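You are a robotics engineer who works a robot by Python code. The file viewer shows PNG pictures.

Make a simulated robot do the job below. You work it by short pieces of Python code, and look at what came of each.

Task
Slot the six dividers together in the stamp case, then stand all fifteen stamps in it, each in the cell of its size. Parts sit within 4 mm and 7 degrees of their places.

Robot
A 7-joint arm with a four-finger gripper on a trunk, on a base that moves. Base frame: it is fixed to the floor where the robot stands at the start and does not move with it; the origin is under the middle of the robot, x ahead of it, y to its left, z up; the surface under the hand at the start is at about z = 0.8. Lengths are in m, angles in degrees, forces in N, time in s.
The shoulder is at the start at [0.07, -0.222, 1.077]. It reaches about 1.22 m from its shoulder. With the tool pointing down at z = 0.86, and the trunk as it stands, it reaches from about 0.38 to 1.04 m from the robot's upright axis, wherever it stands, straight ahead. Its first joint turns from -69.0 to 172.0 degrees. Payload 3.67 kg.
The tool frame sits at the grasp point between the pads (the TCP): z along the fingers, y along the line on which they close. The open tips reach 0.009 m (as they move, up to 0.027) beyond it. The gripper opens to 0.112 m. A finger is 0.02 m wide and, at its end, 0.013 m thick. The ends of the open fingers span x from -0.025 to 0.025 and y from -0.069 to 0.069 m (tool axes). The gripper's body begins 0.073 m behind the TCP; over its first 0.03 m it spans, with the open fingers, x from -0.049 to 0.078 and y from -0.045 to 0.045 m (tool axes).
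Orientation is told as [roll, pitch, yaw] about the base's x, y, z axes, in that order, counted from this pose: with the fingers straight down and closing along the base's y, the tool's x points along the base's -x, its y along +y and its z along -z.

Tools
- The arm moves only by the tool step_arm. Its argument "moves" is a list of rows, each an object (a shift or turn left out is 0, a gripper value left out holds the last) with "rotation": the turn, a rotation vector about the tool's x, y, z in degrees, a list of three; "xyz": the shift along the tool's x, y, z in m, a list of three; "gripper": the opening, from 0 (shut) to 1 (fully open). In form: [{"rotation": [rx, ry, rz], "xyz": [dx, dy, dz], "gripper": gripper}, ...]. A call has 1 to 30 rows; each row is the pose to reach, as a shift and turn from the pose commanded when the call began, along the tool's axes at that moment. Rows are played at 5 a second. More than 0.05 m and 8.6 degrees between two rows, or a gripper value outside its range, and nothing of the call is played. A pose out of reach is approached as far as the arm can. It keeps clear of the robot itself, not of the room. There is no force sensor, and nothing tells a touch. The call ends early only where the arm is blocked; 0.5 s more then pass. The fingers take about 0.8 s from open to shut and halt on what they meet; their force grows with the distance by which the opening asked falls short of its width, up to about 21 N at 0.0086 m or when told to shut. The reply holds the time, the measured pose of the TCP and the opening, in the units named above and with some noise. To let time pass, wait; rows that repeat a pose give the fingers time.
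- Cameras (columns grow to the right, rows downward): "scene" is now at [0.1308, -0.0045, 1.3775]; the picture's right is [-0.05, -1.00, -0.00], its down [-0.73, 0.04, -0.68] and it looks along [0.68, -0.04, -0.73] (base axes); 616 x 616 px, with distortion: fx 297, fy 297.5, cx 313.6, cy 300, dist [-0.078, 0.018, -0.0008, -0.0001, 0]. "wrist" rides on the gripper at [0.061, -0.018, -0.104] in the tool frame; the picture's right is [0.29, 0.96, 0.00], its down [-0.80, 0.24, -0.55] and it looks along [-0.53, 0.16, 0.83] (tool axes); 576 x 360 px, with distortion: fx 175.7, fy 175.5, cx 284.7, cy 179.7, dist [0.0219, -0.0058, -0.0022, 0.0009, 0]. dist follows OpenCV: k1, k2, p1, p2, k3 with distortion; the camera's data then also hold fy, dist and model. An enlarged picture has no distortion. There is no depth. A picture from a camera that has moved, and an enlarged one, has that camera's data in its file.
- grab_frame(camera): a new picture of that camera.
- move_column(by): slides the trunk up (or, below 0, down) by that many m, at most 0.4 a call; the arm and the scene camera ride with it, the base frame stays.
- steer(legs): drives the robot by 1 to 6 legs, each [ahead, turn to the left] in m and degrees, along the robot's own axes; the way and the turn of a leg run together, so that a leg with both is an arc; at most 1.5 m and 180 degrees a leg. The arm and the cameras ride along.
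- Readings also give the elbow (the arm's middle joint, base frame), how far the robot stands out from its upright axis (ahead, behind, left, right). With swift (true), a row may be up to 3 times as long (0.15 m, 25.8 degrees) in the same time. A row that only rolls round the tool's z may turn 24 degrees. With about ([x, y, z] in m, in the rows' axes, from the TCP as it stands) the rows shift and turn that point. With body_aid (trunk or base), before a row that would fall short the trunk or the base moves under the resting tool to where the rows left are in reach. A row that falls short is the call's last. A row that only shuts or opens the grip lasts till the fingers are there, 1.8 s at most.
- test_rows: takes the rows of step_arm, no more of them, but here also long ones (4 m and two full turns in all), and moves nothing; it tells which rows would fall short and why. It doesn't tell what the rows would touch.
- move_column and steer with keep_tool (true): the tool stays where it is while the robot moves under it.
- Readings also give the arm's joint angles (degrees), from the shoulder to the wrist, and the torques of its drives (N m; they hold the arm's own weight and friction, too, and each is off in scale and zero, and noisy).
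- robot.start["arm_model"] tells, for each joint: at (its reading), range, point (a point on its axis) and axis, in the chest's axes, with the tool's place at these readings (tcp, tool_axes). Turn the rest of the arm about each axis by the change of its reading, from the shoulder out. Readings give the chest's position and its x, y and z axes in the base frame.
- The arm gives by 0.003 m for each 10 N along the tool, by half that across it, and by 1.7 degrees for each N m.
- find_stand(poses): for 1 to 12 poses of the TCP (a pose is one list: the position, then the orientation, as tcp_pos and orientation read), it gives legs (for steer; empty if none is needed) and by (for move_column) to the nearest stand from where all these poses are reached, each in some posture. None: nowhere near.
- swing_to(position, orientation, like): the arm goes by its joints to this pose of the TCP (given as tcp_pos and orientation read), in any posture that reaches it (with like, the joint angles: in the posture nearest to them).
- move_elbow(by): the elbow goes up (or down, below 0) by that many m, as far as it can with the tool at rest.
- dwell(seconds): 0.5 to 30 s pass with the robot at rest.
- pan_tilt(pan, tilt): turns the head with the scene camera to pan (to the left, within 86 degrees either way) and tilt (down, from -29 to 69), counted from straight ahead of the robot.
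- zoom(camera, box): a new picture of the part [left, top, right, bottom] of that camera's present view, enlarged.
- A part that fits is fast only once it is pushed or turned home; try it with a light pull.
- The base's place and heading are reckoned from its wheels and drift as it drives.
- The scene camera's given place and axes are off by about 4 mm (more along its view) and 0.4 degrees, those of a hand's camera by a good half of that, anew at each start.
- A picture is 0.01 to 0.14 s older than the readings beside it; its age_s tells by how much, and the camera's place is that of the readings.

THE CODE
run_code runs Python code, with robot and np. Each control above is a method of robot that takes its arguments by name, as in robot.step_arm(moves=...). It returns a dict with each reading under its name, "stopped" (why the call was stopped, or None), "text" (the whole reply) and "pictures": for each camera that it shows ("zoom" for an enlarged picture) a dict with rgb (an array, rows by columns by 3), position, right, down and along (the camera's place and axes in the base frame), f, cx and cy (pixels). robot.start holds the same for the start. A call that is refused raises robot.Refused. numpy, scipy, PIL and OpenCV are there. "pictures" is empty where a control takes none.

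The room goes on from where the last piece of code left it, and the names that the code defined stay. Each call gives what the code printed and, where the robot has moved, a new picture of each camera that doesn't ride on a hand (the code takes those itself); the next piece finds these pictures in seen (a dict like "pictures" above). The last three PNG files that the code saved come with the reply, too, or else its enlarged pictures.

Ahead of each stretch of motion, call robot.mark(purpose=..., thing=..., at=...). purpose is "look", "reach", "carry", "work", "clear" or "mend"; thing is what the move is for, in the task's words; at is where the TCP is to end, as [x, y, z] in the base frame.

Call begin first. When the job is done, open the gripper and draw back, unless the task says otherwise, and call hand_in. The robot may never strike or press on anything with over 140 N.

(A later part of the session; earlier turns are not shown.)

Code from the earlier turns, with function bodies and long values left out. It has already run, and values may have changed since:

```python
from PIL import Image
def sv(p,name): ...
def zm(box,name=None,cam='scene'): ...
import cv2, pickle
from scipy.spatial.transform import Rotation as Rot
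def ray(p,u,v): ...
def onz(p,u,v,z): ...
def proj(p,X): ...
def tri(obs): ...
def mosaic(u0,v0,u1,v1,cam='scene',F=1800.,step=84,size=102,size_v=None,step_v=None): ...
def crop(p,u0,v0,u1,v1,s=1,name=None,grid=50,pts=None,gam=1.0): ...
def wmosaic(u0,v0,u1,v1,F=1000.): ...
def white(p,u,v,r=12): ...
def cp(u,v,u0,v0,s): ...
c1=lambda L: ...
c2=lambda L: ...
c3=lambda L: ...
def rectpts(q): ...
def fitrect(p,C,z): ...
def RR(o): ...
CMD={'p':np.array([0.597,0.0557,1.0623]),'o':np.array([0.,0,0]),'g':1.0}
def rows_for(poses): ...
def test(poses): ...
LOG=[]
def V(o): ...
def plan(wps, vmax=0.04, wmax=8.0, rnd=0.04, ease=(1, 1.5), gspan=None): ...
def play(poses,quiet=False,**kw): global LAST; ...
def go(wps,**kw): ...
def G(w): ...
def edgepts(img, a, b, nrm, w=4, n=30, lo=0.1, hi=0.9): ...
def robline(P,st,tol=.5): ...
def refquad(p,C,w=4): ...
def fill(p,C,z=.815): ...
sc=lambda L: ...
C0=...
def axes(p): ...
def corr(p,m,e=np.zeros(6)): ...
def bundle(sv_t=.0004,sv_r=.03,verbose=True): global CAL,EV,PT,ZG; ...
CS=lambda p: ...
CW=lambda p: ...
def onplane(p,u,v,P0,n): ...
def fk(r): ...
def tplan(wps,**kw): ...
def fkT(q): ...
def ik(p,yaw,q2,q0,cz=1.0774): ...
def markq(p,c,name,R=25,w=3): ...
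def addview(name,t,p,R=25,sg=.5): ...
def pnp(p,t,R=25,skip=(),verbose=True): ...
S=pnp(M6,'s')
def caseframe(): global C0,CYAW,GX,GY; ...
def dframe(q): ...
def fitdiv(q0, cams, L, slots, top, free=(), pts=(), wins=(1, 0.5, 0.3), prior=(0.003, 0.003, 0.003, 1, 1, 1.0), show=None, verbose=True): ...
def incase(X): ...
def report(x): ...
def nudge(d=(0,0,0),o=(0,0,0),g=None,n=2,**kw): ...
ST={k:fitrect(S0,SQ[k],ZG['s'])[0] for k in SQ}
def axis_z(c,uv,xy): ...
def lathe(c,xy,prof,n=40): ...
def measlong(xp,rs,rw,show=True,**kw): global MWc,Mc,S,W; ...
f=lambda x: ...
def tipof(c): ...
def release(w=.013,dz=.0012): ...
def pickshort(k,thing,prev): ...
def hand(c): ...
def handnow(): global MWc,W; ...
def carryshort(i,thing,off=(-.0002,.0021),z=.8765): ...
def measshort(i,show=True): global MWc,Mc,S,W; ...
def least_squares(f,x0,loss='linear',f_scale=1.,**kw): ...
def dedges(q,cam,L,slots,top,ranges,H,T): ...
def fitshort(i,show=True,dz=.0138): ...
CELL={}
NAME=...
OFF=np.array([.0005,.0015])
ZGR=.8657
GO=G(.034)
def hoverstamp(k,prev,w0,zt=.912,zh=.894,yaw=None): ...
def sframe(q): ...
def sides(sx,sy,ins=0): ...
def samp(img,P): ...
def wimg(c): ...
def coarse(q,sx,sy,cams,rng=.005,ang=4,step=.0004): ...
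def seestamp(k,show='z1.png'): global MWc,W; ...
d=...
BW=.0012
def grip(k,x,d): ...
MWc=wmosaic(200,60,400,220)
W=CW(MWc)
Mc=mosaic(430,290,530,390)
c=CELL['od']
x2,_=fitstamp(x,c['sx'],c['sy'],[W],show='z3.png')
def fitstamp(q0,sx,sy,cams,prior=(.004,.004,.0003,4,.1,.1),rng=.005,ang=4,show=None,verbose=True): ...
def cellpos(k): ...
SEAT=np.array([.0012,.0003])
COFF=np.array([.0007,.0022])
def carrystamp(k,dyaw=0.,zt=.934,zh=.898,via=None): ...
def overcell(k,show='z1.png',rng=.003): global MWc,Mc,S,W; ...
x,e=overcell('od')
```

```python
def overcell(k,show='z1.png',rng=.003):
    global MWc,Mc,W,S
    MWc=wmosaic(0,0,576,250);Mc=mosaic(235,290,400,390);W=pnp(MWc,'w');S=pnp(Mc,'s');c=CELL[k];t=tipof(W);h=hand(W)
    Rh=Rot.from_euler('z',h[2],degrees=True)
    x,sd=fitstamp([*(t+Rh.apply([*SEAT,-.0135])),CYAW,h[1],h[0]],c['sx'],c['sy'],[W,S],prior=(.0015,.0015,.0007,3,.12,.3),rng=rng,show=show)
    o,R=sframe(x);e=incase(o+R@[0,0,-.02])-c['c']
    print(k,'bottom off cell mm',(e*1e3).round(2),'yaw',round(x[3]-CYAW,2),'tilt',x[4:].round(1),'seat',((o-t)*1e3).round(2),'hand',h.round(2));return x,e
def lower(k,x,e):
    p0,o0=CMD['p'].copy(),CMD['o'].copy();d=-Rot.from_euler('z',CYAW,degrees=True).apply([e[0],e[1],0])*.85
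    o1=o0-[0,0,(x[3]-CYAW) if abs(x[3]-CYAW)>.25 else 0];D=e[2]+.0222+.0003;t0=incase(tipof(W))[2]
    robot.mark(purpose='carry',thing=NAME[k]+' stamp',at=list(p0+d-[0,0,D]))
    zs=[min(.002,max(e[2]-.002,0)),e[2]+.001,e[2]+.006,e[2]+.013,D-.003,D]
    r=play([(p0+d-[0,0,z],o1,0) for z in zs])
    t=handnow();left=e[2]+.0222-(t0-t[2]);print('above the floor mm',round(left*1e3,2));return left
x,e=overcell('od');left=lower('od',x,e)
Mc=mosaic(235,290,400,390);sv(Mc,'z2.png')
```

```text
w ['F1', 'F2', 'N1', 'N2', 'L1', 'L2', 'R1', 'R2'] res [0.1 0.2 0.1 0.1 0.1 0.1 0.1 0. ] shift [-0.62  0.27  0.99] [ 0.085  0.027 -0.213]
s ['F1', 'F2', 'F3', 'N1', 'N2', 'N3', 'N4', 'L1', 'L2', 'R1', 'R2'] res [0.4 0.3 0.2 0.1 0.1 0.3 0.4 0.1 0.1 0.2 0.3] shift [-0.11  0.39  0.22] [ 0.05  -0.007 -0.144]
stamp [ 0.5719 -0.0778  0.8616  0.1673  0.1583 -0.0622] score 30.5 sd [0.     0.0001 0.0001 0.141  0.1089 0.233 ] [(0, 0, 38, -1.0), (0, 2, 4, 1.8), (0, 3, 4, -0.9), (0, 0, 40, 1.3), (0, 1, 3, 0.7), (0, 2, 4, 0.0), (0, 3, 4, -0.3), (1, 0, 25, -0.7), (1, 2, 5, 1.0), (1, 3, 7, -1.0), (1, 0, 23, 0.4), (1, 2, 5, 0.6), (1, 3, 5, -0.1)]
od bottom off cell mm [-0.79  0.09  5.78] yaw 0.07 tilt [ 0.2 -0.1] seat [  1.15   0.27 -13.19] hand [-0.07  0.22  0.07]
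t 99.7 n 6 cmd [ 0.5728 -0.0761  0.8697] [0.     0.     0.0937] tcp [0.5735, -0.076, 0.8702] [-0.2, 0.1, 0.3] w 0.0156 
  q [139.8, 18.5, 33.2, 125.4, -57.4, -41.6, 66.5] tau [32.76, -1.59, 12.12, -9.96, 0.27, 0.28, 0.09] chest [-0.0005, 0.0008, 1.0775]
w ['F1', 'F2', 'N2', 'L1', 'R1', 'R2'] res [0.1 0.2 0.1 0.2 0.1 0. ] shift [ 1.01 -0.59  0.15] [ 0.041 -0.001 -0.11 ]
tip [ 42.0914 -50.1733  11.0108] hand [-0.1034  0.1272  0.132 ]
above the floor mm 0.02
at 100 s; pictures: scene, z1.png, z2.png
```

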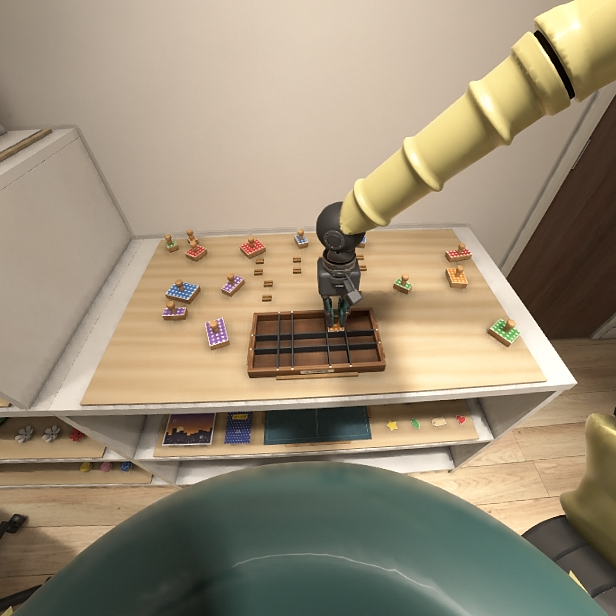

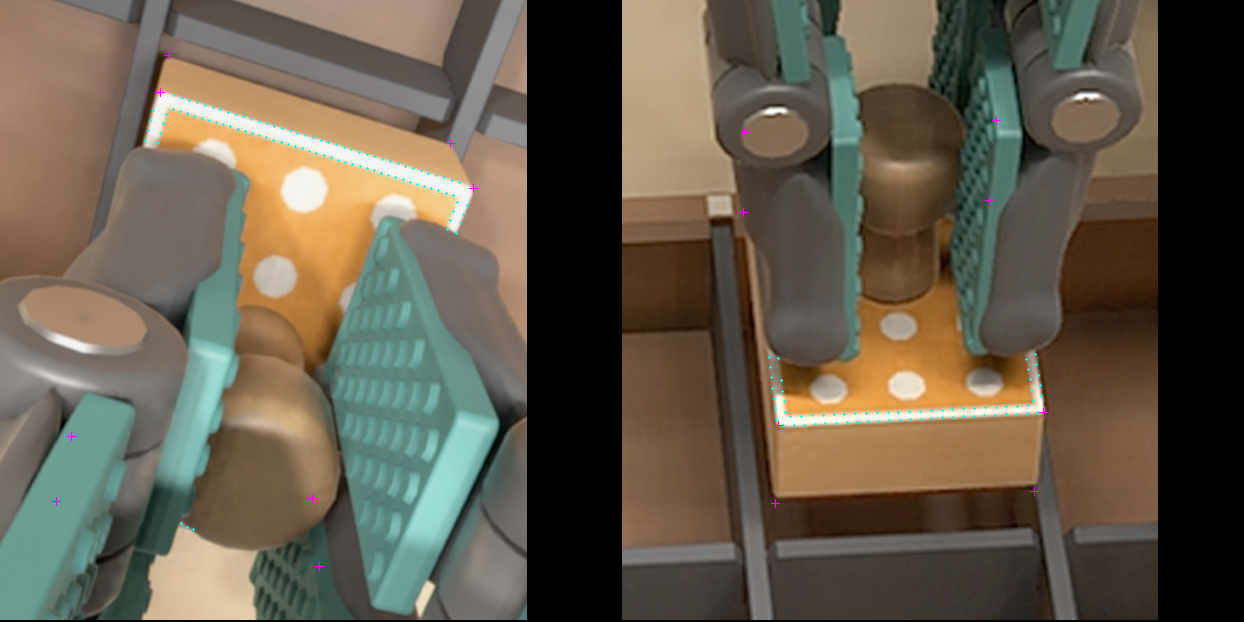

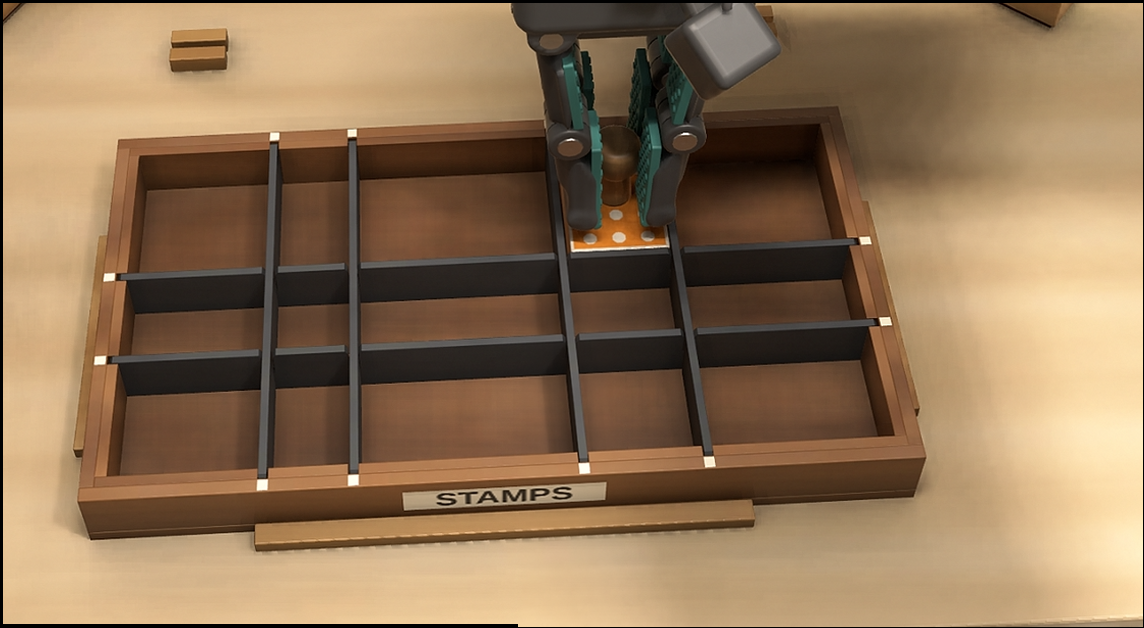

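```python
COFF=np.array([.0013,.0021])
def hoverstamp(k,prev,w0=.027,zt=.916,zh=.894,yaw=None,off=None):
    p0,o0=CMD['p'].copy(),CMD['o'].copy();yw=CELL[k]['yaw'] if yaw is None else yaw
    xy=ST[k][:2]+(OFF if off is None else np.array(off))-Rot.from_euler('z',yw,degrees=True).apply([*SEAT,0])[:2]
    robot.mark(purpose='clear',thing=NAME[prev]+' stamp',at=[*p0[:2],zt])
    play([(p0,o0,G(w0))],quiet=True)
    robot.mark(purpose='reach',thing=NAME[k]+' stamp',at=[*xy,ZGR])
    return go([([*p0[:2],zt],o0*[0,0,1],G(w0)),([*xy,zt],yw,GO),([*xy,zh],yw,GO)],rnd=.018)
def seestamp(k,show='z3.png'):
    global MWc,W
    MWc=wmosaic(200,60,400,220);W=CW(MWc);c=CELL[k]
    x,sd=fitstamp([*ST[k][:2],ZG['s'],c['yaw'],0,0],c['sx'],c['sy'],[W],prior=(.004,.004,.0005,4,.07,.07),show=show,rng=.006)
    d=x[:2]-tipof(W)[:2]-Rot.from_euler('z',hand(W)[2],degrees=True).apply([*SEAT,0])[:2]
    print(k,'vs scene',(x[:2]-ST[k][:2])*1e3,round(x[3]-c['yaw'],2),'from seat',d*1e3,'hand',hand(W))
    ok=np.abs(d).max()<.006 and abs(x[3]-c['yaw'])<2 and sd[:2].max()<.0005 and abs(x[2]-ZG['s'])<.0025
    return x,d,ok
def fetch(k,prev,zt=.934,**kw):
    r=hoverstamp(k,prev,**kw)
    if r['stopped']: return
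    x,d,ok=seestamp(k)
    if not ok: print('check the fit');return
    r=grip(k,x,d)
    if r['stopped'] or not .013<r['gripper_width']<.019: print('check the grip');return
    r=carrystamp(k,zt=zt)
    if r['stopped'] or not .013<r['gripper_width']<.019: print('check the hold');return
    return overcell(k)
res=fetch('gd','od',off=(0,.0045))
```

```text
t 105.1 n 15 cmd [ 0.5244 -0.4797  0.894 ] [ 0.      0.     34.7625] tcp [0.5255, -0.4802, 0.8943] [0.1, -0.1, 34.8] w 0.0338 
  q [164.8, 84.7, 17.4, 125.3, -84.5, -88.7, 2.0] tau [14.28, -34.54, 19.0, -3.12, 0.03, 0.17, 0.07] chest [0.0002, -0.0013, 1.0755]
stamp [ 0.5243 -0.4808  0.8269 34.772   0.0303 -0.0069] score 28.9 sd [0.     0.     0.0001 0.0579 0.0648 0.0676] [(0, 0, 38, -0.6), (0, 1, 33, -0.2), (0, 2, 6, 0.6), (0, 3, 23, -0.1), (0, 0, 40, 0.6), (0, 1, 34, 0.1), (0, 2, 6, -0.8), (0, 3, 23, 0.0)]
gd vs scene [-0.9306  2.4057] 0.01 from seat [-0.0713  0.0442] hand [ 0.1951 -0.0579 34.7825]
t 106.5 n 4 cmd [ 0.5243 -0.4796  0.8656] [ 0.     0.    34.752] tcp [0.526, -0.4803, 0.865] [0.2, -0.1, 34.8] w 0.0155 
  q [154.4, 86.4, 24.8, 125.6, -87.7, -87.4, 2.3] tau [17.04, -32.72, 18.38, -1.48, 0.12, 0.23, 0.15] chest [0.0002, -0.0008, 1.078]
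t 111.4 n 22 cmd [0.5725 0.0833 0.898 ] [0.     0.     0.0937] tcp [0.5731, 0.0843, 0.9005] [0.1, -0.1, 0.0] w 0.0 
  q [128.7, 13.1, 54.5, 116.3, -61.3, -55.0, 81.8] tau [38.33, 4.6, 15.36, -9.49, 0.06, 0.08, 0.08] chest [-0.0001, -0.0001, 1.0763]
check the hold
at 111 s; pictures: scene, z3.png
```

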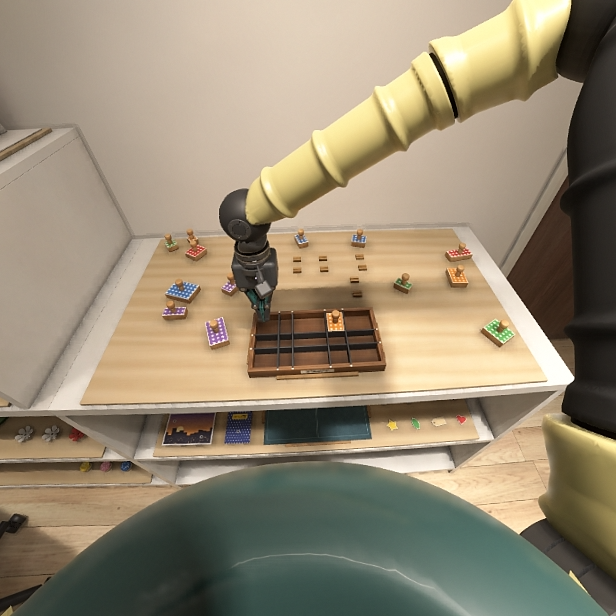

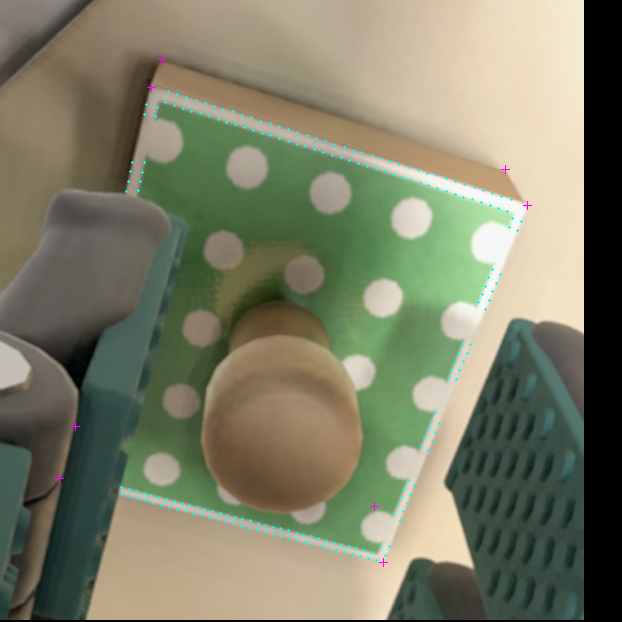

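```python
Mr=mosaic(440,290,530,380);Sr=CS(Mr);c=CELL['gd']
x,sd=fitstamp([ST['gd'][0],ST['gd'][1]+.018,ZG['s'],c['yaw'],0,0],c['sx'],c['sy'],[Sr],prior=(.02,.02,.0001,15,.05,.05),rng=.012,ang=14,show='z1.png')
print(ST['gd'],x)
print([ (l[0]['g'],l[1]['gripper_width']) for l in LOG[-4:]])
ps=plan([([.5243,-.4796,.934],34.7,0),([.57,.08,.934],0,0)],rnd=.018,vmax=.035,ease=(1.5,1.5));print({p[2] for p in ps})
```

```text
stamp [ 0.5249 -0.4655  0.8282 29.2853  0.0293  0.0044] score 34.6 sd [0.0001 0.0001 0.0001 0.0679 0.0455 0.0418] [(0, 0, 25, -0.3), (0, 1, 24, -0.3), (0, 2, 16, -0.1), (0, 3, 23, -0.8), (0, 0, 23, 0.8), (0, 1, 23, -0.2), (0, 2, 14, 0.1), (0, 3, 22, 0.9)]
[ 0.5252 -0.4832 34.7625  0.0556  0.0499] [ 0.5249 -0.4655  0.8282 29.2853  0.0293  0.0044]
[(0.24107142857142858, 0.0264), (np.float64(0.3035714285714286), 0.0338), (0, 0.0155), (np.float64(0.0), 0.0)]
{np.float64(0.0)}
at 111 s; pictures: z1.png
```

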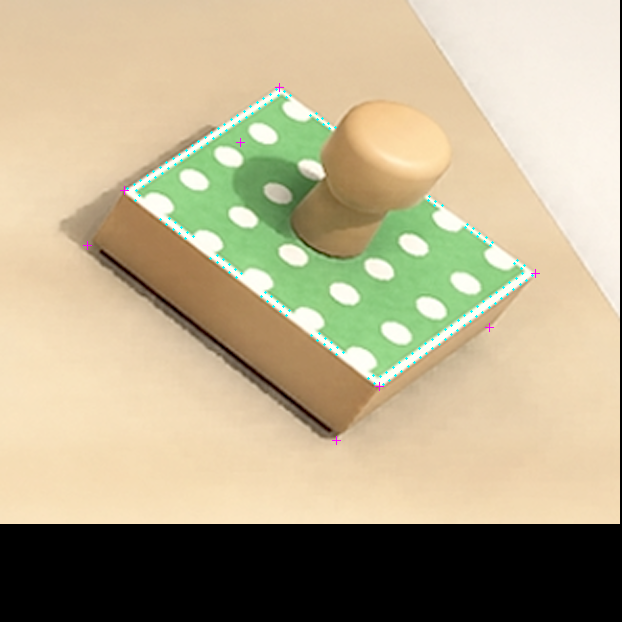

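```python
ST['gd'][:2]=x[:2];CELL['gd']['yaw']=x[3];PLACED={'od'}
def height(k,a,b):
    a=np.array(a[:2]);b=np.array(b[:2]);rad=np.hypot(CELL[k]['sx'],CELL[k]['sy'])/2+.0095+.012;z=.908
    for m in ST:
        if m==k: continue
        q=cellpos(m)[:2] if m in PLACED else ST[m][:2];t=np.clip((q-a)@(b-a)/((b-a)@(b-a)),0,1)
        if np.linalg.norm(a+t*(b-a)-q)<rad: z=max(z,.932 if m in PLACED else .926)
    return z
def carrystamp(k,dyaw=0.,zt=None,zh=.898):
    p0,o0=CMD['p'].copy(),CMD['o'].copy();xy=cellpos(k)[:2]+COFF-SEAT;zt=zt or height(k,p0,xy)
    robot.mark(purpose='carry',thing=NAME[k]+' stamp',at=[*xy,.871])
    return go([([*p0[:2],zt],o0,0),([*xy,zt],CYAW-dyaw,0),([*xy,zh],CYAW-dyaw,0)],rnd=.018,vmax=.03,ease=(2,1.5))
def hoverstamp(k,prev,w0=.027,zt=.916,zh=.894,yaw=None,off=None,purpose='reach'):
    p0,o0=CMD['p'].copy(),CMD['o'].copy();yw=CELL[k]['yaw'] if yaw is None else yaw
    xy=ST[k][:2]+(OFF if off is None else np.array(off))-Rot.from_euler('z',yw,degrees=True).apply([*SEAT,0])[:2]
    if prev:
        robot.mark(purpose='clear',thing=NAME[prev]+' stamp',at=[*p0[:2],zt]);PLACED.add(prev)
        play([(p0,o0,G(w0))],quiet=True)
    robot.mark(purpose=purpose,thing=NAME[k]+' stamp',at=[*xy,ZGR])
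    return go([([*p0[:2],zt],o0*[0,0,1],G(w0))]*bool(prev)+[([*xy,zt],yw,GO),([*xy,zh],yw,GO)],rnd=.018)
def fetch(k,prev,zt=None,**kw):
    r=hoverstamp(k,prev,**kw)
    if r['stopped']: return
    x,d,ok=seestamp(k)
    if not ok: print('check the fit');return
    r=grip(k,x,d)
    if r['stopped'] or not .013<r['gripper_width']<.019: print('check the grip');return
    r=carrystamp(k,zt=zt)
    if r['stopped'] or not .013<r['gripper_width']<.019: print('check the hold');return
    return overcell(k)
res=fetch('bd',None)
```

```text
t 114.8 n 10 cmd [0.7072 0.3224 0.894 ] [  0.       0.     -19.9482] tcp [0.7085, 0.3231, 0.8937] [-0.1, 0.0, -19.9] w 0.0335 
  q [117.8, -11.9, 57.5, 74.7, -49.7, -65.5, 89.1] tau [46.04, 13.42, 15.36, -13.03, 0.2, 0.12, 0.09] chest [-0.0001, 0.0001, 1.0763]
stamp [  0.7085   0.3206   0.8282 -20.0209   0.0963   0.0085] score 25.2 sd [0.     0.     0.0001 0.0571 0.0618 0.0689] [(0, 0, 40, -0.6), (0, 1, 24, 0.1), (0, 2, 15, 0.6), (0, 3, 6, -0.5), (0, 0, 40, 1.1), (0, 1, 26, -0.6), (0, 2, 15, -0.2), (0, 3, 6, -0.4)]
bd vs scene [ 0.5547 -0.1255] -0.07 from seat [ 0.9517 -0.5146] hand [ -0.0741  -0.0005 -20.0865]
t 116.2 n 4 cmd [0.7081 0.3219 0.8658] [  0.       0.     -19.8826] tcp [0.7094, 0.3212, 0.8651] [0.0, 0.0, -20.0] w 0.0158 
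  q [116.0, -12.2, 56.4, 74.7, -50.9, -63.9, 89.6] tau [46.45, 12.11, 14.49, -11.88, 0.03, 0.14, 0.11] chest [-0.0001, 0.0001, 1.0763]
t 120.4 n 19 cmd [ 0.5727 -0.015   0.898 ] [0.     0.     0.0937] tcp [0.5738, -0.0154, 0.8991] [0.0, -0.3, 0.2] w 0.0158 
  q [130.5, 23.8, 50.2, 122.7, -65.4, -55.7, 77.7] tau [37.62, -0.47, 14.99, -8.1, 0.04, 0.13, 0.13] chest [0.0002, 0.0, 1.0766]
w ['F4', 'N1', 'L1', 'L2', 'R1'] res [0.1 0.5 0.3 0.4 0.1] shift [ 1.12 -0.26 -0.73] [ 0.044  0.058 -0.127]
s ['F1', 'F2', 'F4', 'N1', 'N2', 'N3', 'N4', 'L1', 'L2', 'R1', 'R2'] res [0.3 0.3 0.2 0.1 0.1 0.3 0.3 0.2 0.1 0.3 0.4] shift [0.   0.25 0.13] [ 0.046 -0.009 -0.149]
stamp [ 0.5734 -0.018   0.8614 -0.2249 -0.1126  0.2213] score 52.0 sd [0.     0.     0.0001 0.0481 0.0814 0.1053] [(0, 0, 40, -0.7), (0, 2, 30, 0.8), (0, 3, 12, -0.3), (0, 0, 40, 1.6), (0, 2, 26, -0.3), (0, 3, 9, 0.1), (1, 0, 40, -1.0), (1, 1, 5, -0.5), (1, 2, 19, 0.4), (1, 3, 19, -0.7), (1, 0, 40, 0.6), (1, 1, 3, -0.3), (1, 2, 19, -0.1), (1, 3, 19, -0.2)]
bd bottom off cell mm [ 0.86 -1.1   5.61] yaw -0.32 tilt [-0.1  0.2] seat [  1.15   0.28 -12.99] hand [ 0.19 -0.14  0.02]
at 120 s; pictures: scene, z3.png, z1.png
```

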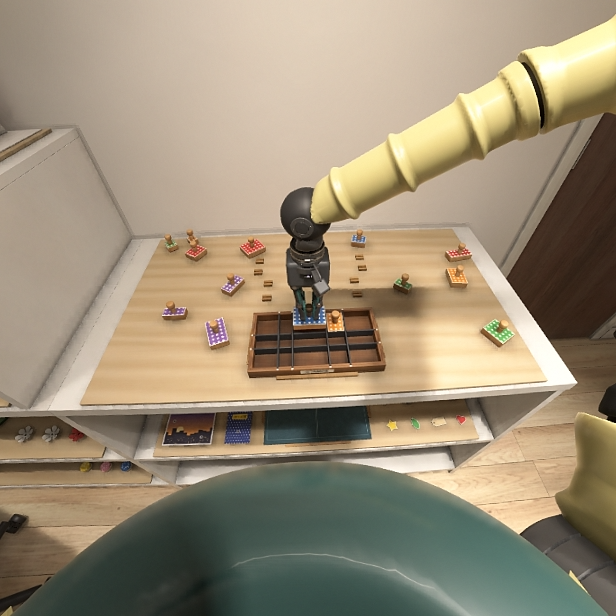

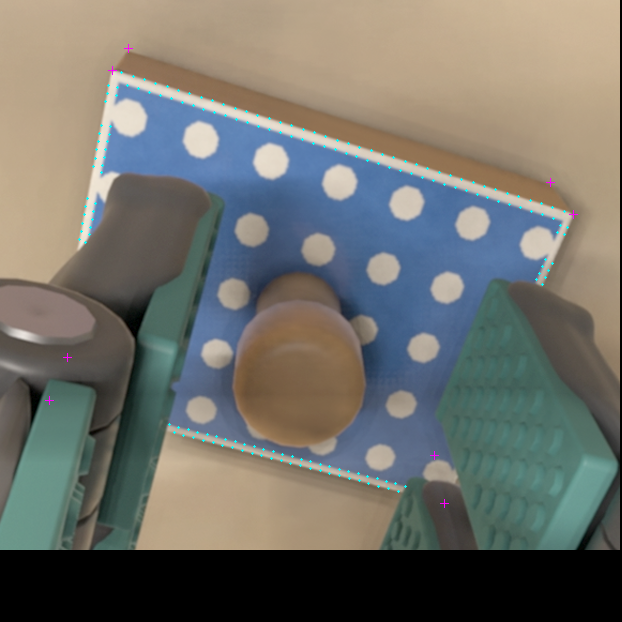

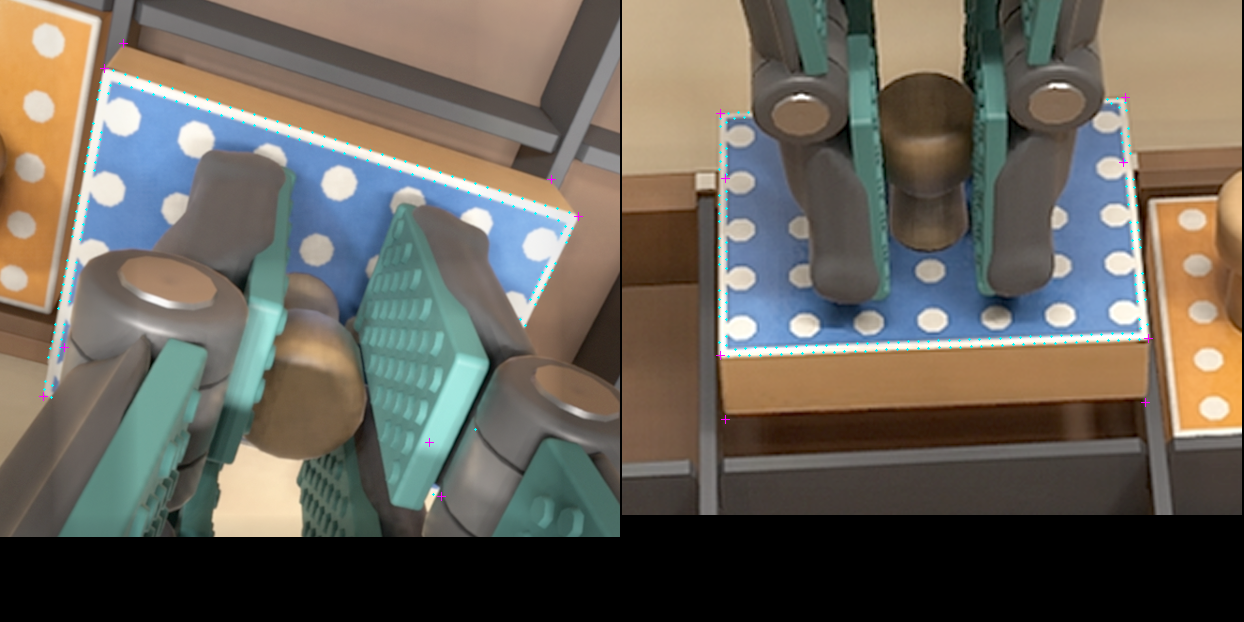

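```python
SEAT=np.array([.00115,.00028]);COFF=np.array([.0006,.0025])
def step(k,res,nxt,**kw):
    left=lower(k,*res)
    if LAST['stopped'] or abs(left)>.0018: print('check the seat');sv(mosaic(235,290,400,390),'z2.png');return
    if nxt:
        out=fetch(nxt,k,**kw);sv(Mc if out else mosaic(235,290,400,390),'z2.png');return out
res=step('bd',res,'rd')
```

```text
t 122.1 n 6 cmd [ 0.5719 -0.0141  0.8699] [0.     0.     0.4123] tcp [0.5723, -0.0143, 0.8704] [0.1, -0.3, 0.2] w 0.0158 
  q [128.8, 22.7, 48.7, 123.0, -68.0, -53.4, 79.5] tau [37.85, -0.49, 14.5, -7.0, 0.11, -0.14, 0.11] chest [0.0003, -0.0001, 1.0764]
w ['F4', 'L1', 'L2', 'R1'] res [0.2 0.2 0.1 0.1] shift [-0.69 -0.29  0.83] [-0.037  0.02  -0.166]
tip [41.9478 12.4051 10.7847] hand [ 0.1982 -0.1541  0.0414]
above the floor mm -0.01
t 126.4 n 13 cmd [0.8885 0.1484 0.894 ] [ 0.      0.     35.0895] tcp [0.8901, 0.1485, 0.8929] [0.2, -0.1, 35.0] w 0.0335 
  q [107.7, 1.1, 61.2, 61.0, -59.7, -75.4, 16.3] tau [56.47, 4.65, 15.78, -9.8, 0.09, 0.37, 0.07] chest [0.0007, -0.0015, 1.0753]
stamp [ 0.8876  0.1465  0.8272 34.8831 -0.0259 -0.0152] score 27.9 sd [0.     0.     0.0001 0.0508 0.0615 0.0673] [(0, 0, 40, -0.9), (0, 1, 29, -0.0), (0, 2, 10, 0.3), (0, 3, 18, 0.0), (0, 0, 40, 0.8), (0, 1, 31, 0.1), (0, 2, 10, -0.9), (0, 3, 18, 0.2)]
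rd vs scene [-1.2199 -1.3482] -0.21 from seat [0.9661 0.8529] hand [ 0.2961 -0.1129 34.9097]
t 127.7 n 4 cmd [0.8895 0.1493 0.8655] [ 0.      0.     35.0629] tcp [0.8905, 0.1485, 0.8641] [0.3, 0.0, 35.0] w 0.0157 
  q [106.3, 0.6, 59.9, 60.8, -59.8, -73.5, 16.3] tau [55.21, 5.34, 15.11, -10.93, 0.04, 0.02, -0.01] chest [0.0007, -0.0013, 1.0753]
t 132.4 n 21 cmd [ 0.5722 -0.131   0.898 ] [0.     0.     0.0937] tcp [0.5725, -0.1326, 0.8979] [-0.1, -0.1, 0.1] w 0.0157 
  q [133.0, 37.4, 45.1, 127.1, -69.9, -59.8, 70.7] tau [34.31, -6.93, 16.62, -6.9, 0.13, 0.26, 0.03] chest [0.0004, -0.0003, 1.0769]
w ['F1', 'F2', 'N1', 'N2', 'N3', 'L1', 'L2', 'R1', 'R2'] res [0.  0.  0.1 0.2 0.1 0.2 0.3 0.1 0.1] shift [ 0.41 -0.87  0.21] [ 0.054 -0.054 -0.171]
s ['F1', 'F2', 'F3', 'F4', 'N1', 'N2', 'N3', 'N4', 'L1', 'L2', 'R1', 'R2'] res [0.4 0.3 0.1 0.1 0.2 0.1 0.2 0.4 0.1 0.1 0.3 0.3] shift [0.03 0.34 0.11] [ 0.044 -0.01  -0.14 ]
stamp [ 0.5721 -0.1346  0.8614 -0.0586 -0.1216 -0.3115] score 50.4 sd [0.     0.     0.0001 0.0607 0.0766 0.1137] [(0, 0, 39, -1.4), (0, 2, 20, -0.2), (0, 3, 11, 0.4), (0, 0, 40, 0.8), (0, 2, 21, -1.4), (0, 3, 11, 0.5), (1, 0, 40, -0.6), (1, 1, 7, -0.1), (1, 2, 16, -0.1), (1, 3, 28, 0.2), (1, 0, 40, 0.8), (1, 1, 7, 0.1), (1, 2, 17, -0.1), (1, 3, 27, 0.6)]
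rd bottom off cell mm [-0.59 -1.47  5.65] yaw -0.15 tilt [-0.1 -0.3] seat [  1.31   0.05 -12.73] hand [-0.09 -0.06 -0.16]
at 132 s; pictures: scene, z3.png, z1.png, z2.png
```

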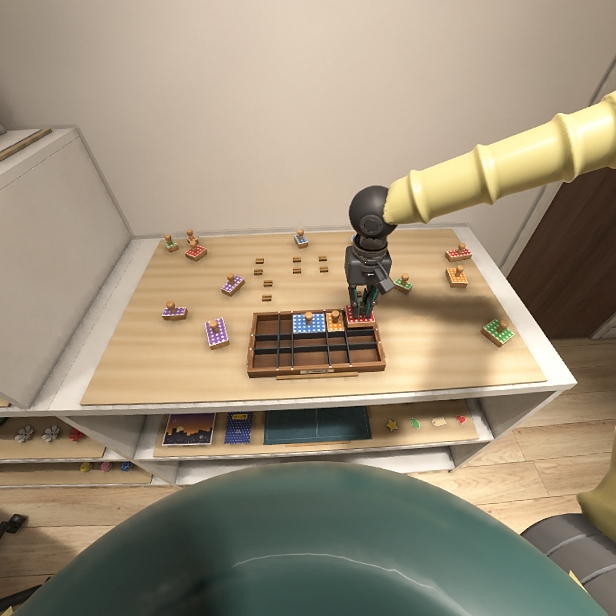

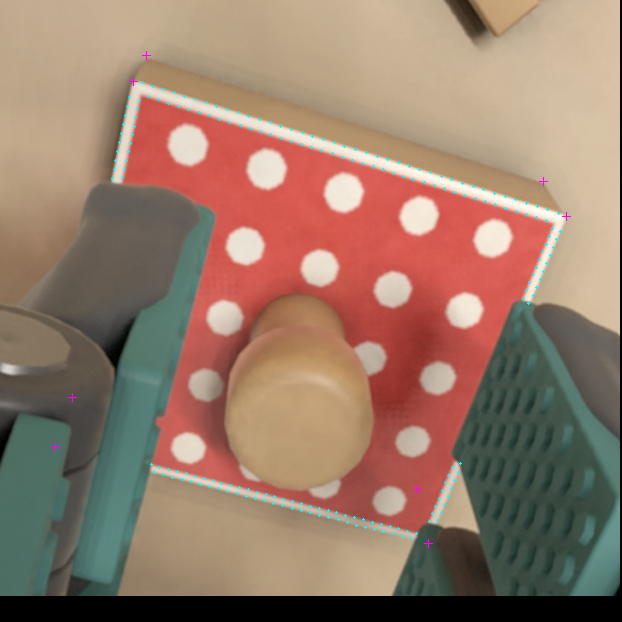

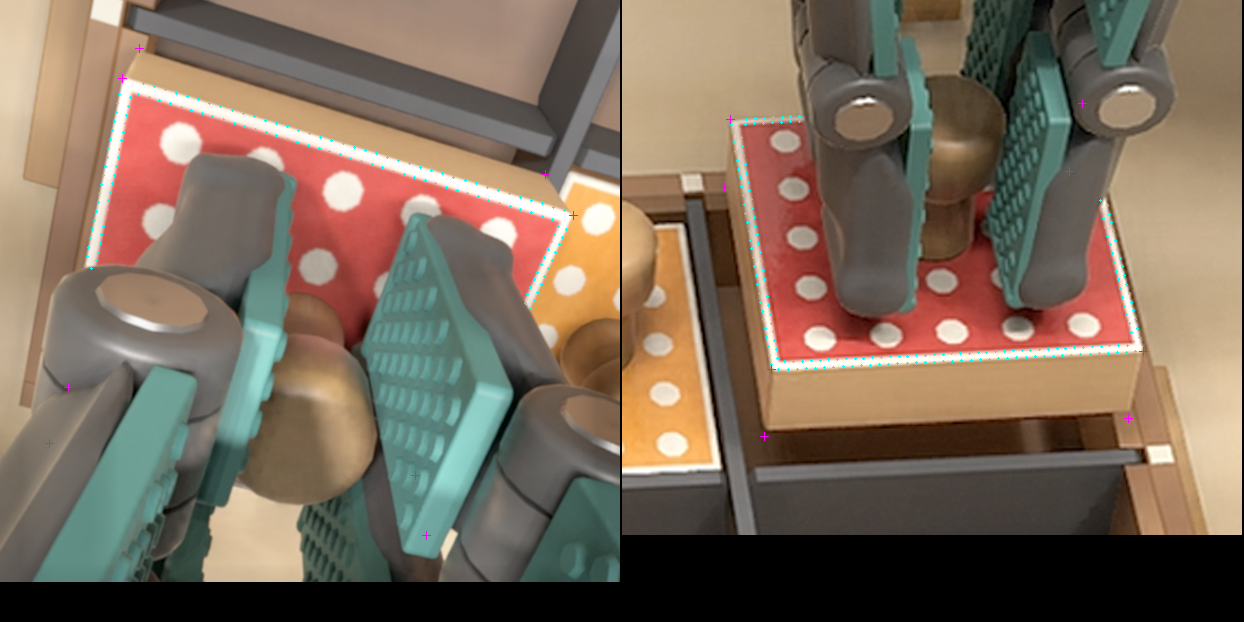

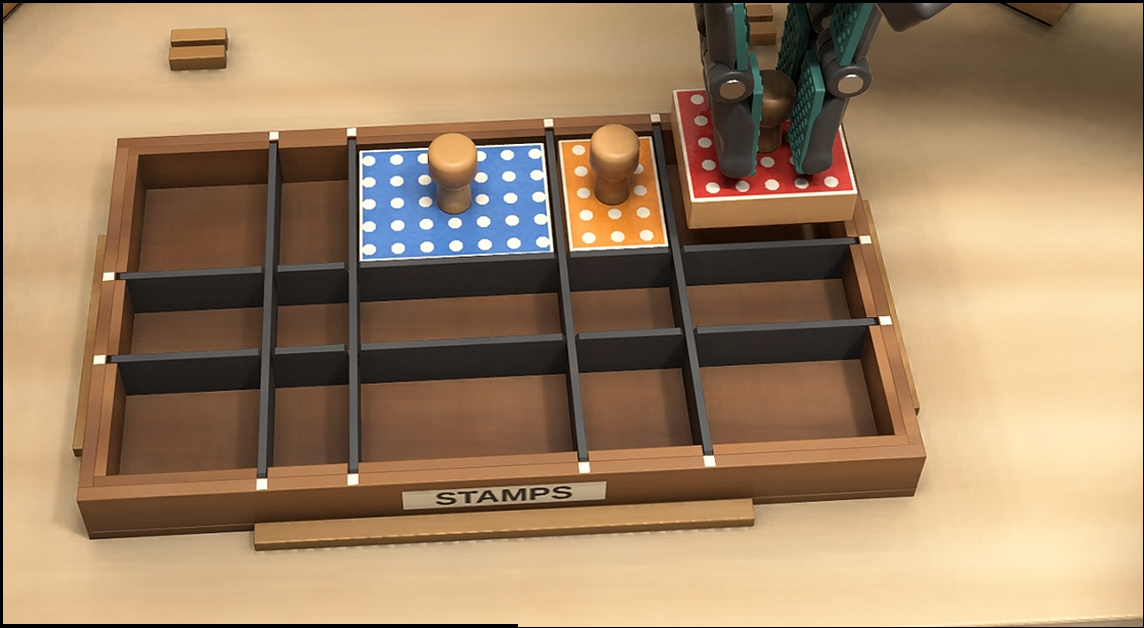

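```python
COFF=np.array([.0008,.003])
res=step('rd',res,'gd',off=(0,.0045),purpose='mend')
print(LAST['elbow'])
```

```text
t 133.8 n 6 cmd [ 0.5727 -0.1297  0.8699] [0.     0.     0.0937] tcp [0.574, -0.1301, 0.87] [-0.1, 0.0, 0.1] w 0.0157 
  q [130.7, 36.5, 44.1, 127.1, -72.7, -57.8, 72.3] tau [35.52, -6.68, 15.81, -7.28, -0.02, 0.07, 0.19] chest [0.0004, -0.0002, 1.0768]
w ['F1', 'F2', 'R1', 'R2'] res [0.1 0.  0.1 0.1] shift [0.46 0.36 0.54] [ 0.014 -0.009 -0.146]
tip [  42.1786 -104.0942   10.6672] hand [-0.0803 -0.0231 -0.1769]
above the floor mm 0.14
t 138.4 n 13 cmd [ 0.524  -0.4618  0.894 ] [ 0.      0.     29.2853] tcp [0.5259, -0.4611, 0.8937] [-0.1, -0.3, 29.2] w 0.0339 
  q [152.0, 84.5, 30.2, 126.7, -85.1, -88.5, 10.1] tau [15.87, -30.24, 18.94, -3.32, 0.11, 0.12, 0.07] chest [0.0017, -0.0015, 1.0775]
stamp [ 0.5241 -0.4637  0.8286 29.278  -0.004  -0.0017] score 28.6 sd [0.     0.     0.0001 0.0583 0.0647 0.0676] [(0, 0, 38, -0.7), (0, 1, 32, -0.1), (0, 2, 6, 0.6), (0, 3, 24, -0.1), (0, 0, 40, 0.6), (0, 1, 34, 0.1), (0, 2, 6, -0.7), (0, 3, 23, 0.1)]
gd vs scene [-0.7323  1.8077] -0.01 from seat [-0.0012 -0.3307] hand [-0.0526 -0.2318 29.1917]
t 139.8 n 4 cmd [ 0.524  -0.4621  0.8659] [ 0.      0.     29.3715] tcp [0.5247, -0.4623, 0.866] [0.0, -0.3, 29.2] w 0.0155 
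  q [150.1, 84.7, 28.5, 126.9, -87.3, -85.8, 10.2] tau [16.18, -29.52, 18.97, -1.71, -0.05, 0.24, 0.04] chest [0.0017, -0.0015, 1.0775]
t 145.3 n 25 cmd [0.572  0.0842 0.898 ] [0.     0.     0.0937] tcp [0.5725, 0.0849, 0.8974] [-0.1, -0.1, 0.0] w 0.0155 
  q [128.1, 13.3, 55.1, 116.4, -62.0, -55.7, 82.6] tau [39.92, 3.76, 15.26, -9.34, -0.05, 0.12, 0.21] chest [0.0001, -0.0006, 1.0768]
w ['F2', 'F3', 'F4', 'L1', 'L2'] res [0.1 0.2 0.1 0.2 0.1] shift [ 0.63  0.64 -0.08] [ 0.064 -0.003 -0.212]
s ['F1', 'F2', 'F3', 'F4', 'N1', 'N2', 'N3', 'N4', 'L1', 'L2', 'R1', 'R2'] res [0.3 0.2 0.2 0.1 0.1 0.2 0.2 0.4 0.1 0.1 0.2 0.3] shift [0.02 0.41 0.12] [ 0.048 -0.007 -0.138]
stamp [ 0.573   0.0835  0.8614 -0.0161 -0.1326  0.0122] score 40.7 sd [0.     0.     0.0001 0.0749 0.0939 0.1619] [(0, 0, 39, -0.8), (0, 2, 16, 0.9), (0, 3, 4, -0.0), (0, 0, 40, 1.1), (0, 2, 13, -0.8), (0, 3, 5, -0.7), (1, 0, 34, -0.8), (1, 2, 21, 0.2), (1, 3, 8, -0.2), (1, 0, 32, 0.5), (1, 2, 17, -0.5), (1, 3, 5, -0.0)]
gd bottom off cell mm [0.69 2.   5.58] yaw -0.11 tilt [-0.1  0. ] seat [  1.28   0.2  -13.74] hand [-0.14 -0.1  -0.26]
[0.488, -0.3099, 1.3746]
at 145 s; pictures: scene, z3.png, z1.png, z2.png
```

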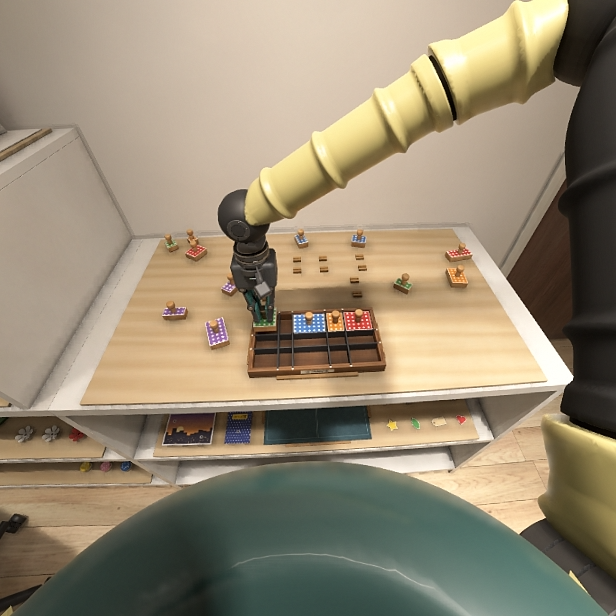

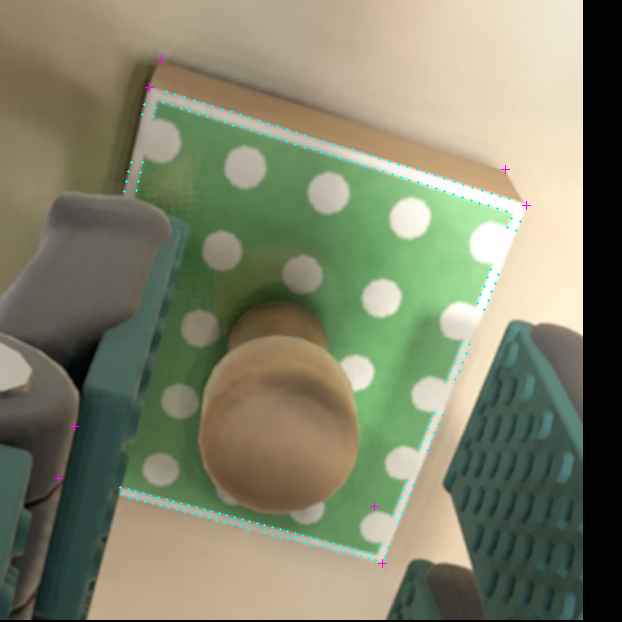

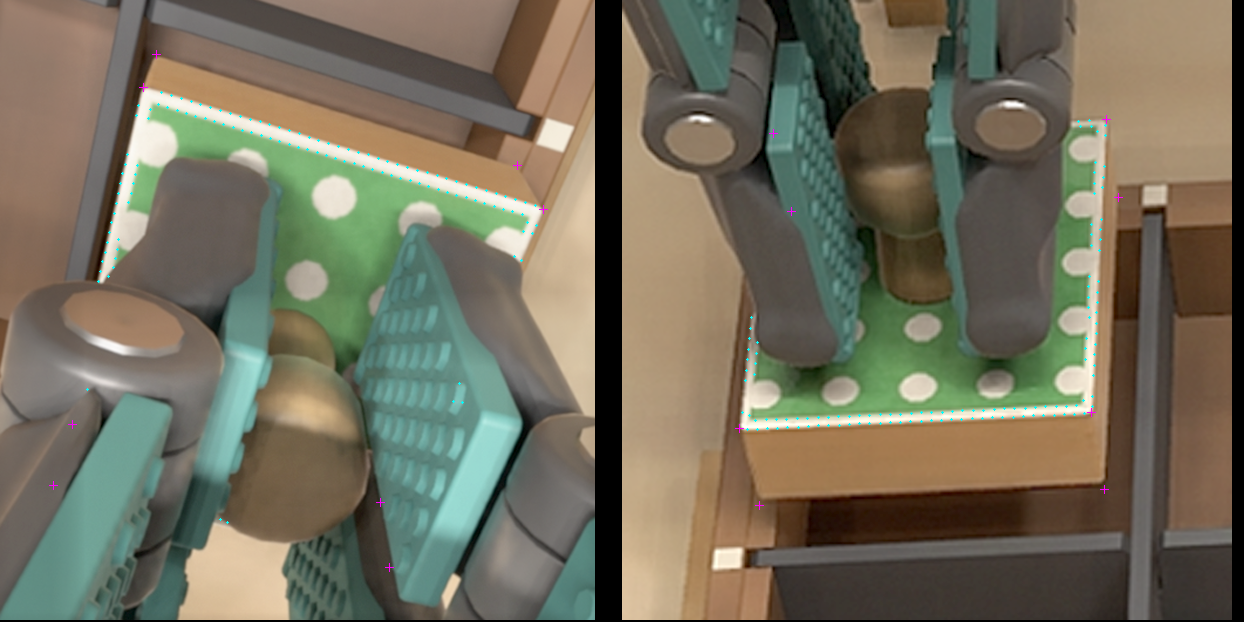

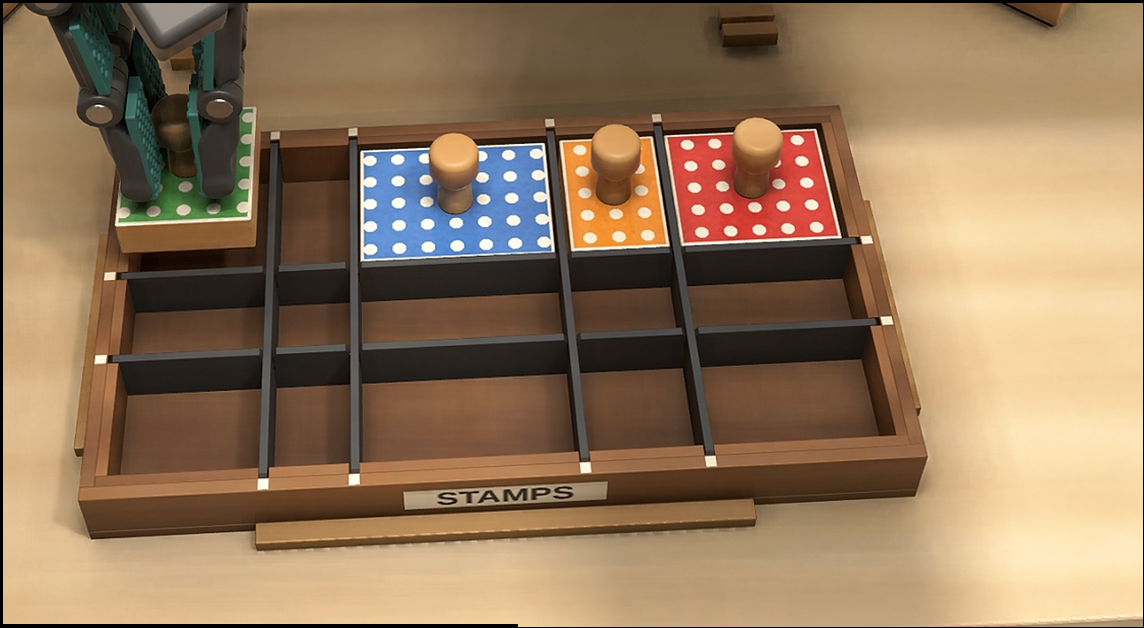

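```python
def carrystamp(k,dyaw=0.,zt=None,zh=.898):
    p0,o0=CMD['p'].copy(),CMD['o'].copy();c=cellpos(k)[:2]
    xy=c+[.0007,.0023-.007*c[1]-.00075*np.sign(c[1]-p0[1])]-SEAT+DRIFT;zt=zt or height(k,p0,xy)
    robot.mark(purpose='carry',thing=NAME[k]+' stamp',at=[*xy,.871])
    return go([([*p0[:2],zt],o0,0),([*xy,zt],CYAW-dyaw,0),([*xy,zh],CYAW-dyaw,0)],rnd=.018,vmax=.03,ease=(2,1.5))
DRIFT=np.zeros(2)
def lower(k,x,e):
    p0,o0=CMD['p'].copy(),CMD['o'].copy();d=-Rot.from_euler('z',CYAW,degrees=True).apply([e[0],e[1],0])*.92
    o1=o0-[0,0,(x[3]-CYAW) if abs(x[3]-CYAW)>.25 else 0];D=e[2]+.0222+.0003;t0=incase(tipof(W))[2]
    robot.mark(purpose='carry',thing=NAME[k]+' stamp',at=list(p0+d-[0,0,D]))
    zs=[min(.002,max(e[2]-.002,0)),e[2]+.001,e[2]+.006,e[2]+.013,D-.003,D]
    r=play([(p0+d-[0,0,z],o1,0) for z in zs])
    t=handnow();left=e[2]+.0222-(t0-t[2]);print('above the floor mm',round(left*1e3,2),'off cell',((t-CELL[k]['c'])[:2]+SEAT)*1e3);return left
CELL['pd']['yaw']+=180
res=step('gd',res,'pd')
```

```text
t 146.9 n 6 cmd [0.5714 0.0824 0.8699] [0.     0.     0.0937] tcp [0.5714, 0.0824, 0.8709] [-0.1, -0.1, 0.0] w 0.0155 
  q [127.0, 12.2, 53.0, 116.9, -63.8, -53.0, 83.5] tau [38.49, 5.01, 14.69, -8.17, 0.12, 0.09, 0.08] chest [-0.0, -0.0005, 1.0768]
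w ['F2', 'F3', 'F4', 'L1', 'L2'] res [0.2 0.3 0.1 0.2 0.1] shift [ 0.84 -0.74  0.31] [ 0.032 -0.011 -0.163]
tip [ 41.2068 108.9078  11.1063] hand [-0.131  -0.0989 -0.2626]
above the floor mm -0.43 off cell [-0.8974 -1.1766]
t 151.8 n 16 cmd [0.6309 0.3218 0.894 ] [ 0.      0.     90.4064] tcp [0.633, 0.3223, 0.8945] [0.1, 0.3, 90.2] w 0.0345 
  q [110.6, -5.8, 71.8, 85.7, -66.9, -72.8, -5.7] tau [44.9, 9.61, 18.61, -7.64, -0.1, 0.34, 0.04] chest [0.0002, -0.0004, 1.0766]
stamp [ 0.6307  0.3208  0.8281 90.2626  0.0278  0.0033] score 29.1 sd [0.     0.     0.0001 0.0801 0.0674 0.0693] [(0, 0, 35, -0.7), (0, 1, 26, 0.1), (0, 2, 24, 0.5), (0, 3, 6, -0.2), (0, 0, 34, 0.9), (0, 1, 29, -0.2), (0, 2, 22, -0.4), (0, 3, 15, -0.2)]
pd vs scene [ 0.6281 -0.6584] -0.14 from seat [0.0314 1.0584] hand [ 0.0357  0.1923 90.2344]
t 153.2 n 4 cmd [0.6309 0.3229 0.8647] [ 0.      0.     90.4346] tcp [0.6325, 0.3231, 0.8643] [0.1, 0.3, 90.2] w 0.0157 
  q [108.8, -6.4, 70.3, 85.7, -68.4, -71.1, -5.1] tau [45.13, 7.93, 18.73, -8.28, 0.11, 0.09, 0.18] chest [0.0001, -0.0003, 1.077]
t 157.1 n 18 cmd [0.572  0.0408 0.898 ] [0.     0.     0.0937] tcp [0.5745, 0.0395, 0.8965] [0.2, 0.1, 0.0] w 0.0157 
  q [128.9, 18.0, 53.2, 119.4, -63.5, -55.6, 80.8] tau [38.79, 2.81, 15.31, -8.06, 0.02, 0.14, 0.1] chest [0.0002, -0.0005, 1.0766]
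w ['F3', 'F4', 'L1', 'L2', 'R1'] res [0.1 0.4 0.3 0.1 0.1] shift [ 0.56 -0.56 -0.55] [ 0.015  0.011 -0.111]
s ['F3', 'F4', 'N1', 'N2', 'N3', 'N4', 'L1', 'L2', 'R1', 'R2'] res [0.3 0.1 0.1 0.1 0.3 0.4 0.2 0.1 0.3 0.3] shift [-0.01  0.34  0.15] [ 0.047 -0.006 -0.123]
stamp [0.5726 0.0386 0.8615 0.1457 0.0076 0.0923] score 27.9 sd [0.     0.0001 0.0001 0.1456 0.0993 0.266 ] [(0, 0, 39, -1.1), (0, 0, 40, 1.0), (0, 1, 5, 0.2), (0, 2, 3, -0.3), (1, 0, 16, -0.8), (1, 0, 15, 0.8), (1, 3, 3, -0.3)]
pd bottom off cell mm [0.12 0.41 5.7 ] yaw 0.05 tilt [0.  0.1] seat [  1.27   0.18 -12.56] hand [ 0.12  0.06 -0.27]
at 157 s; pictures: scene, z3.png, z1.png, z2.png
```

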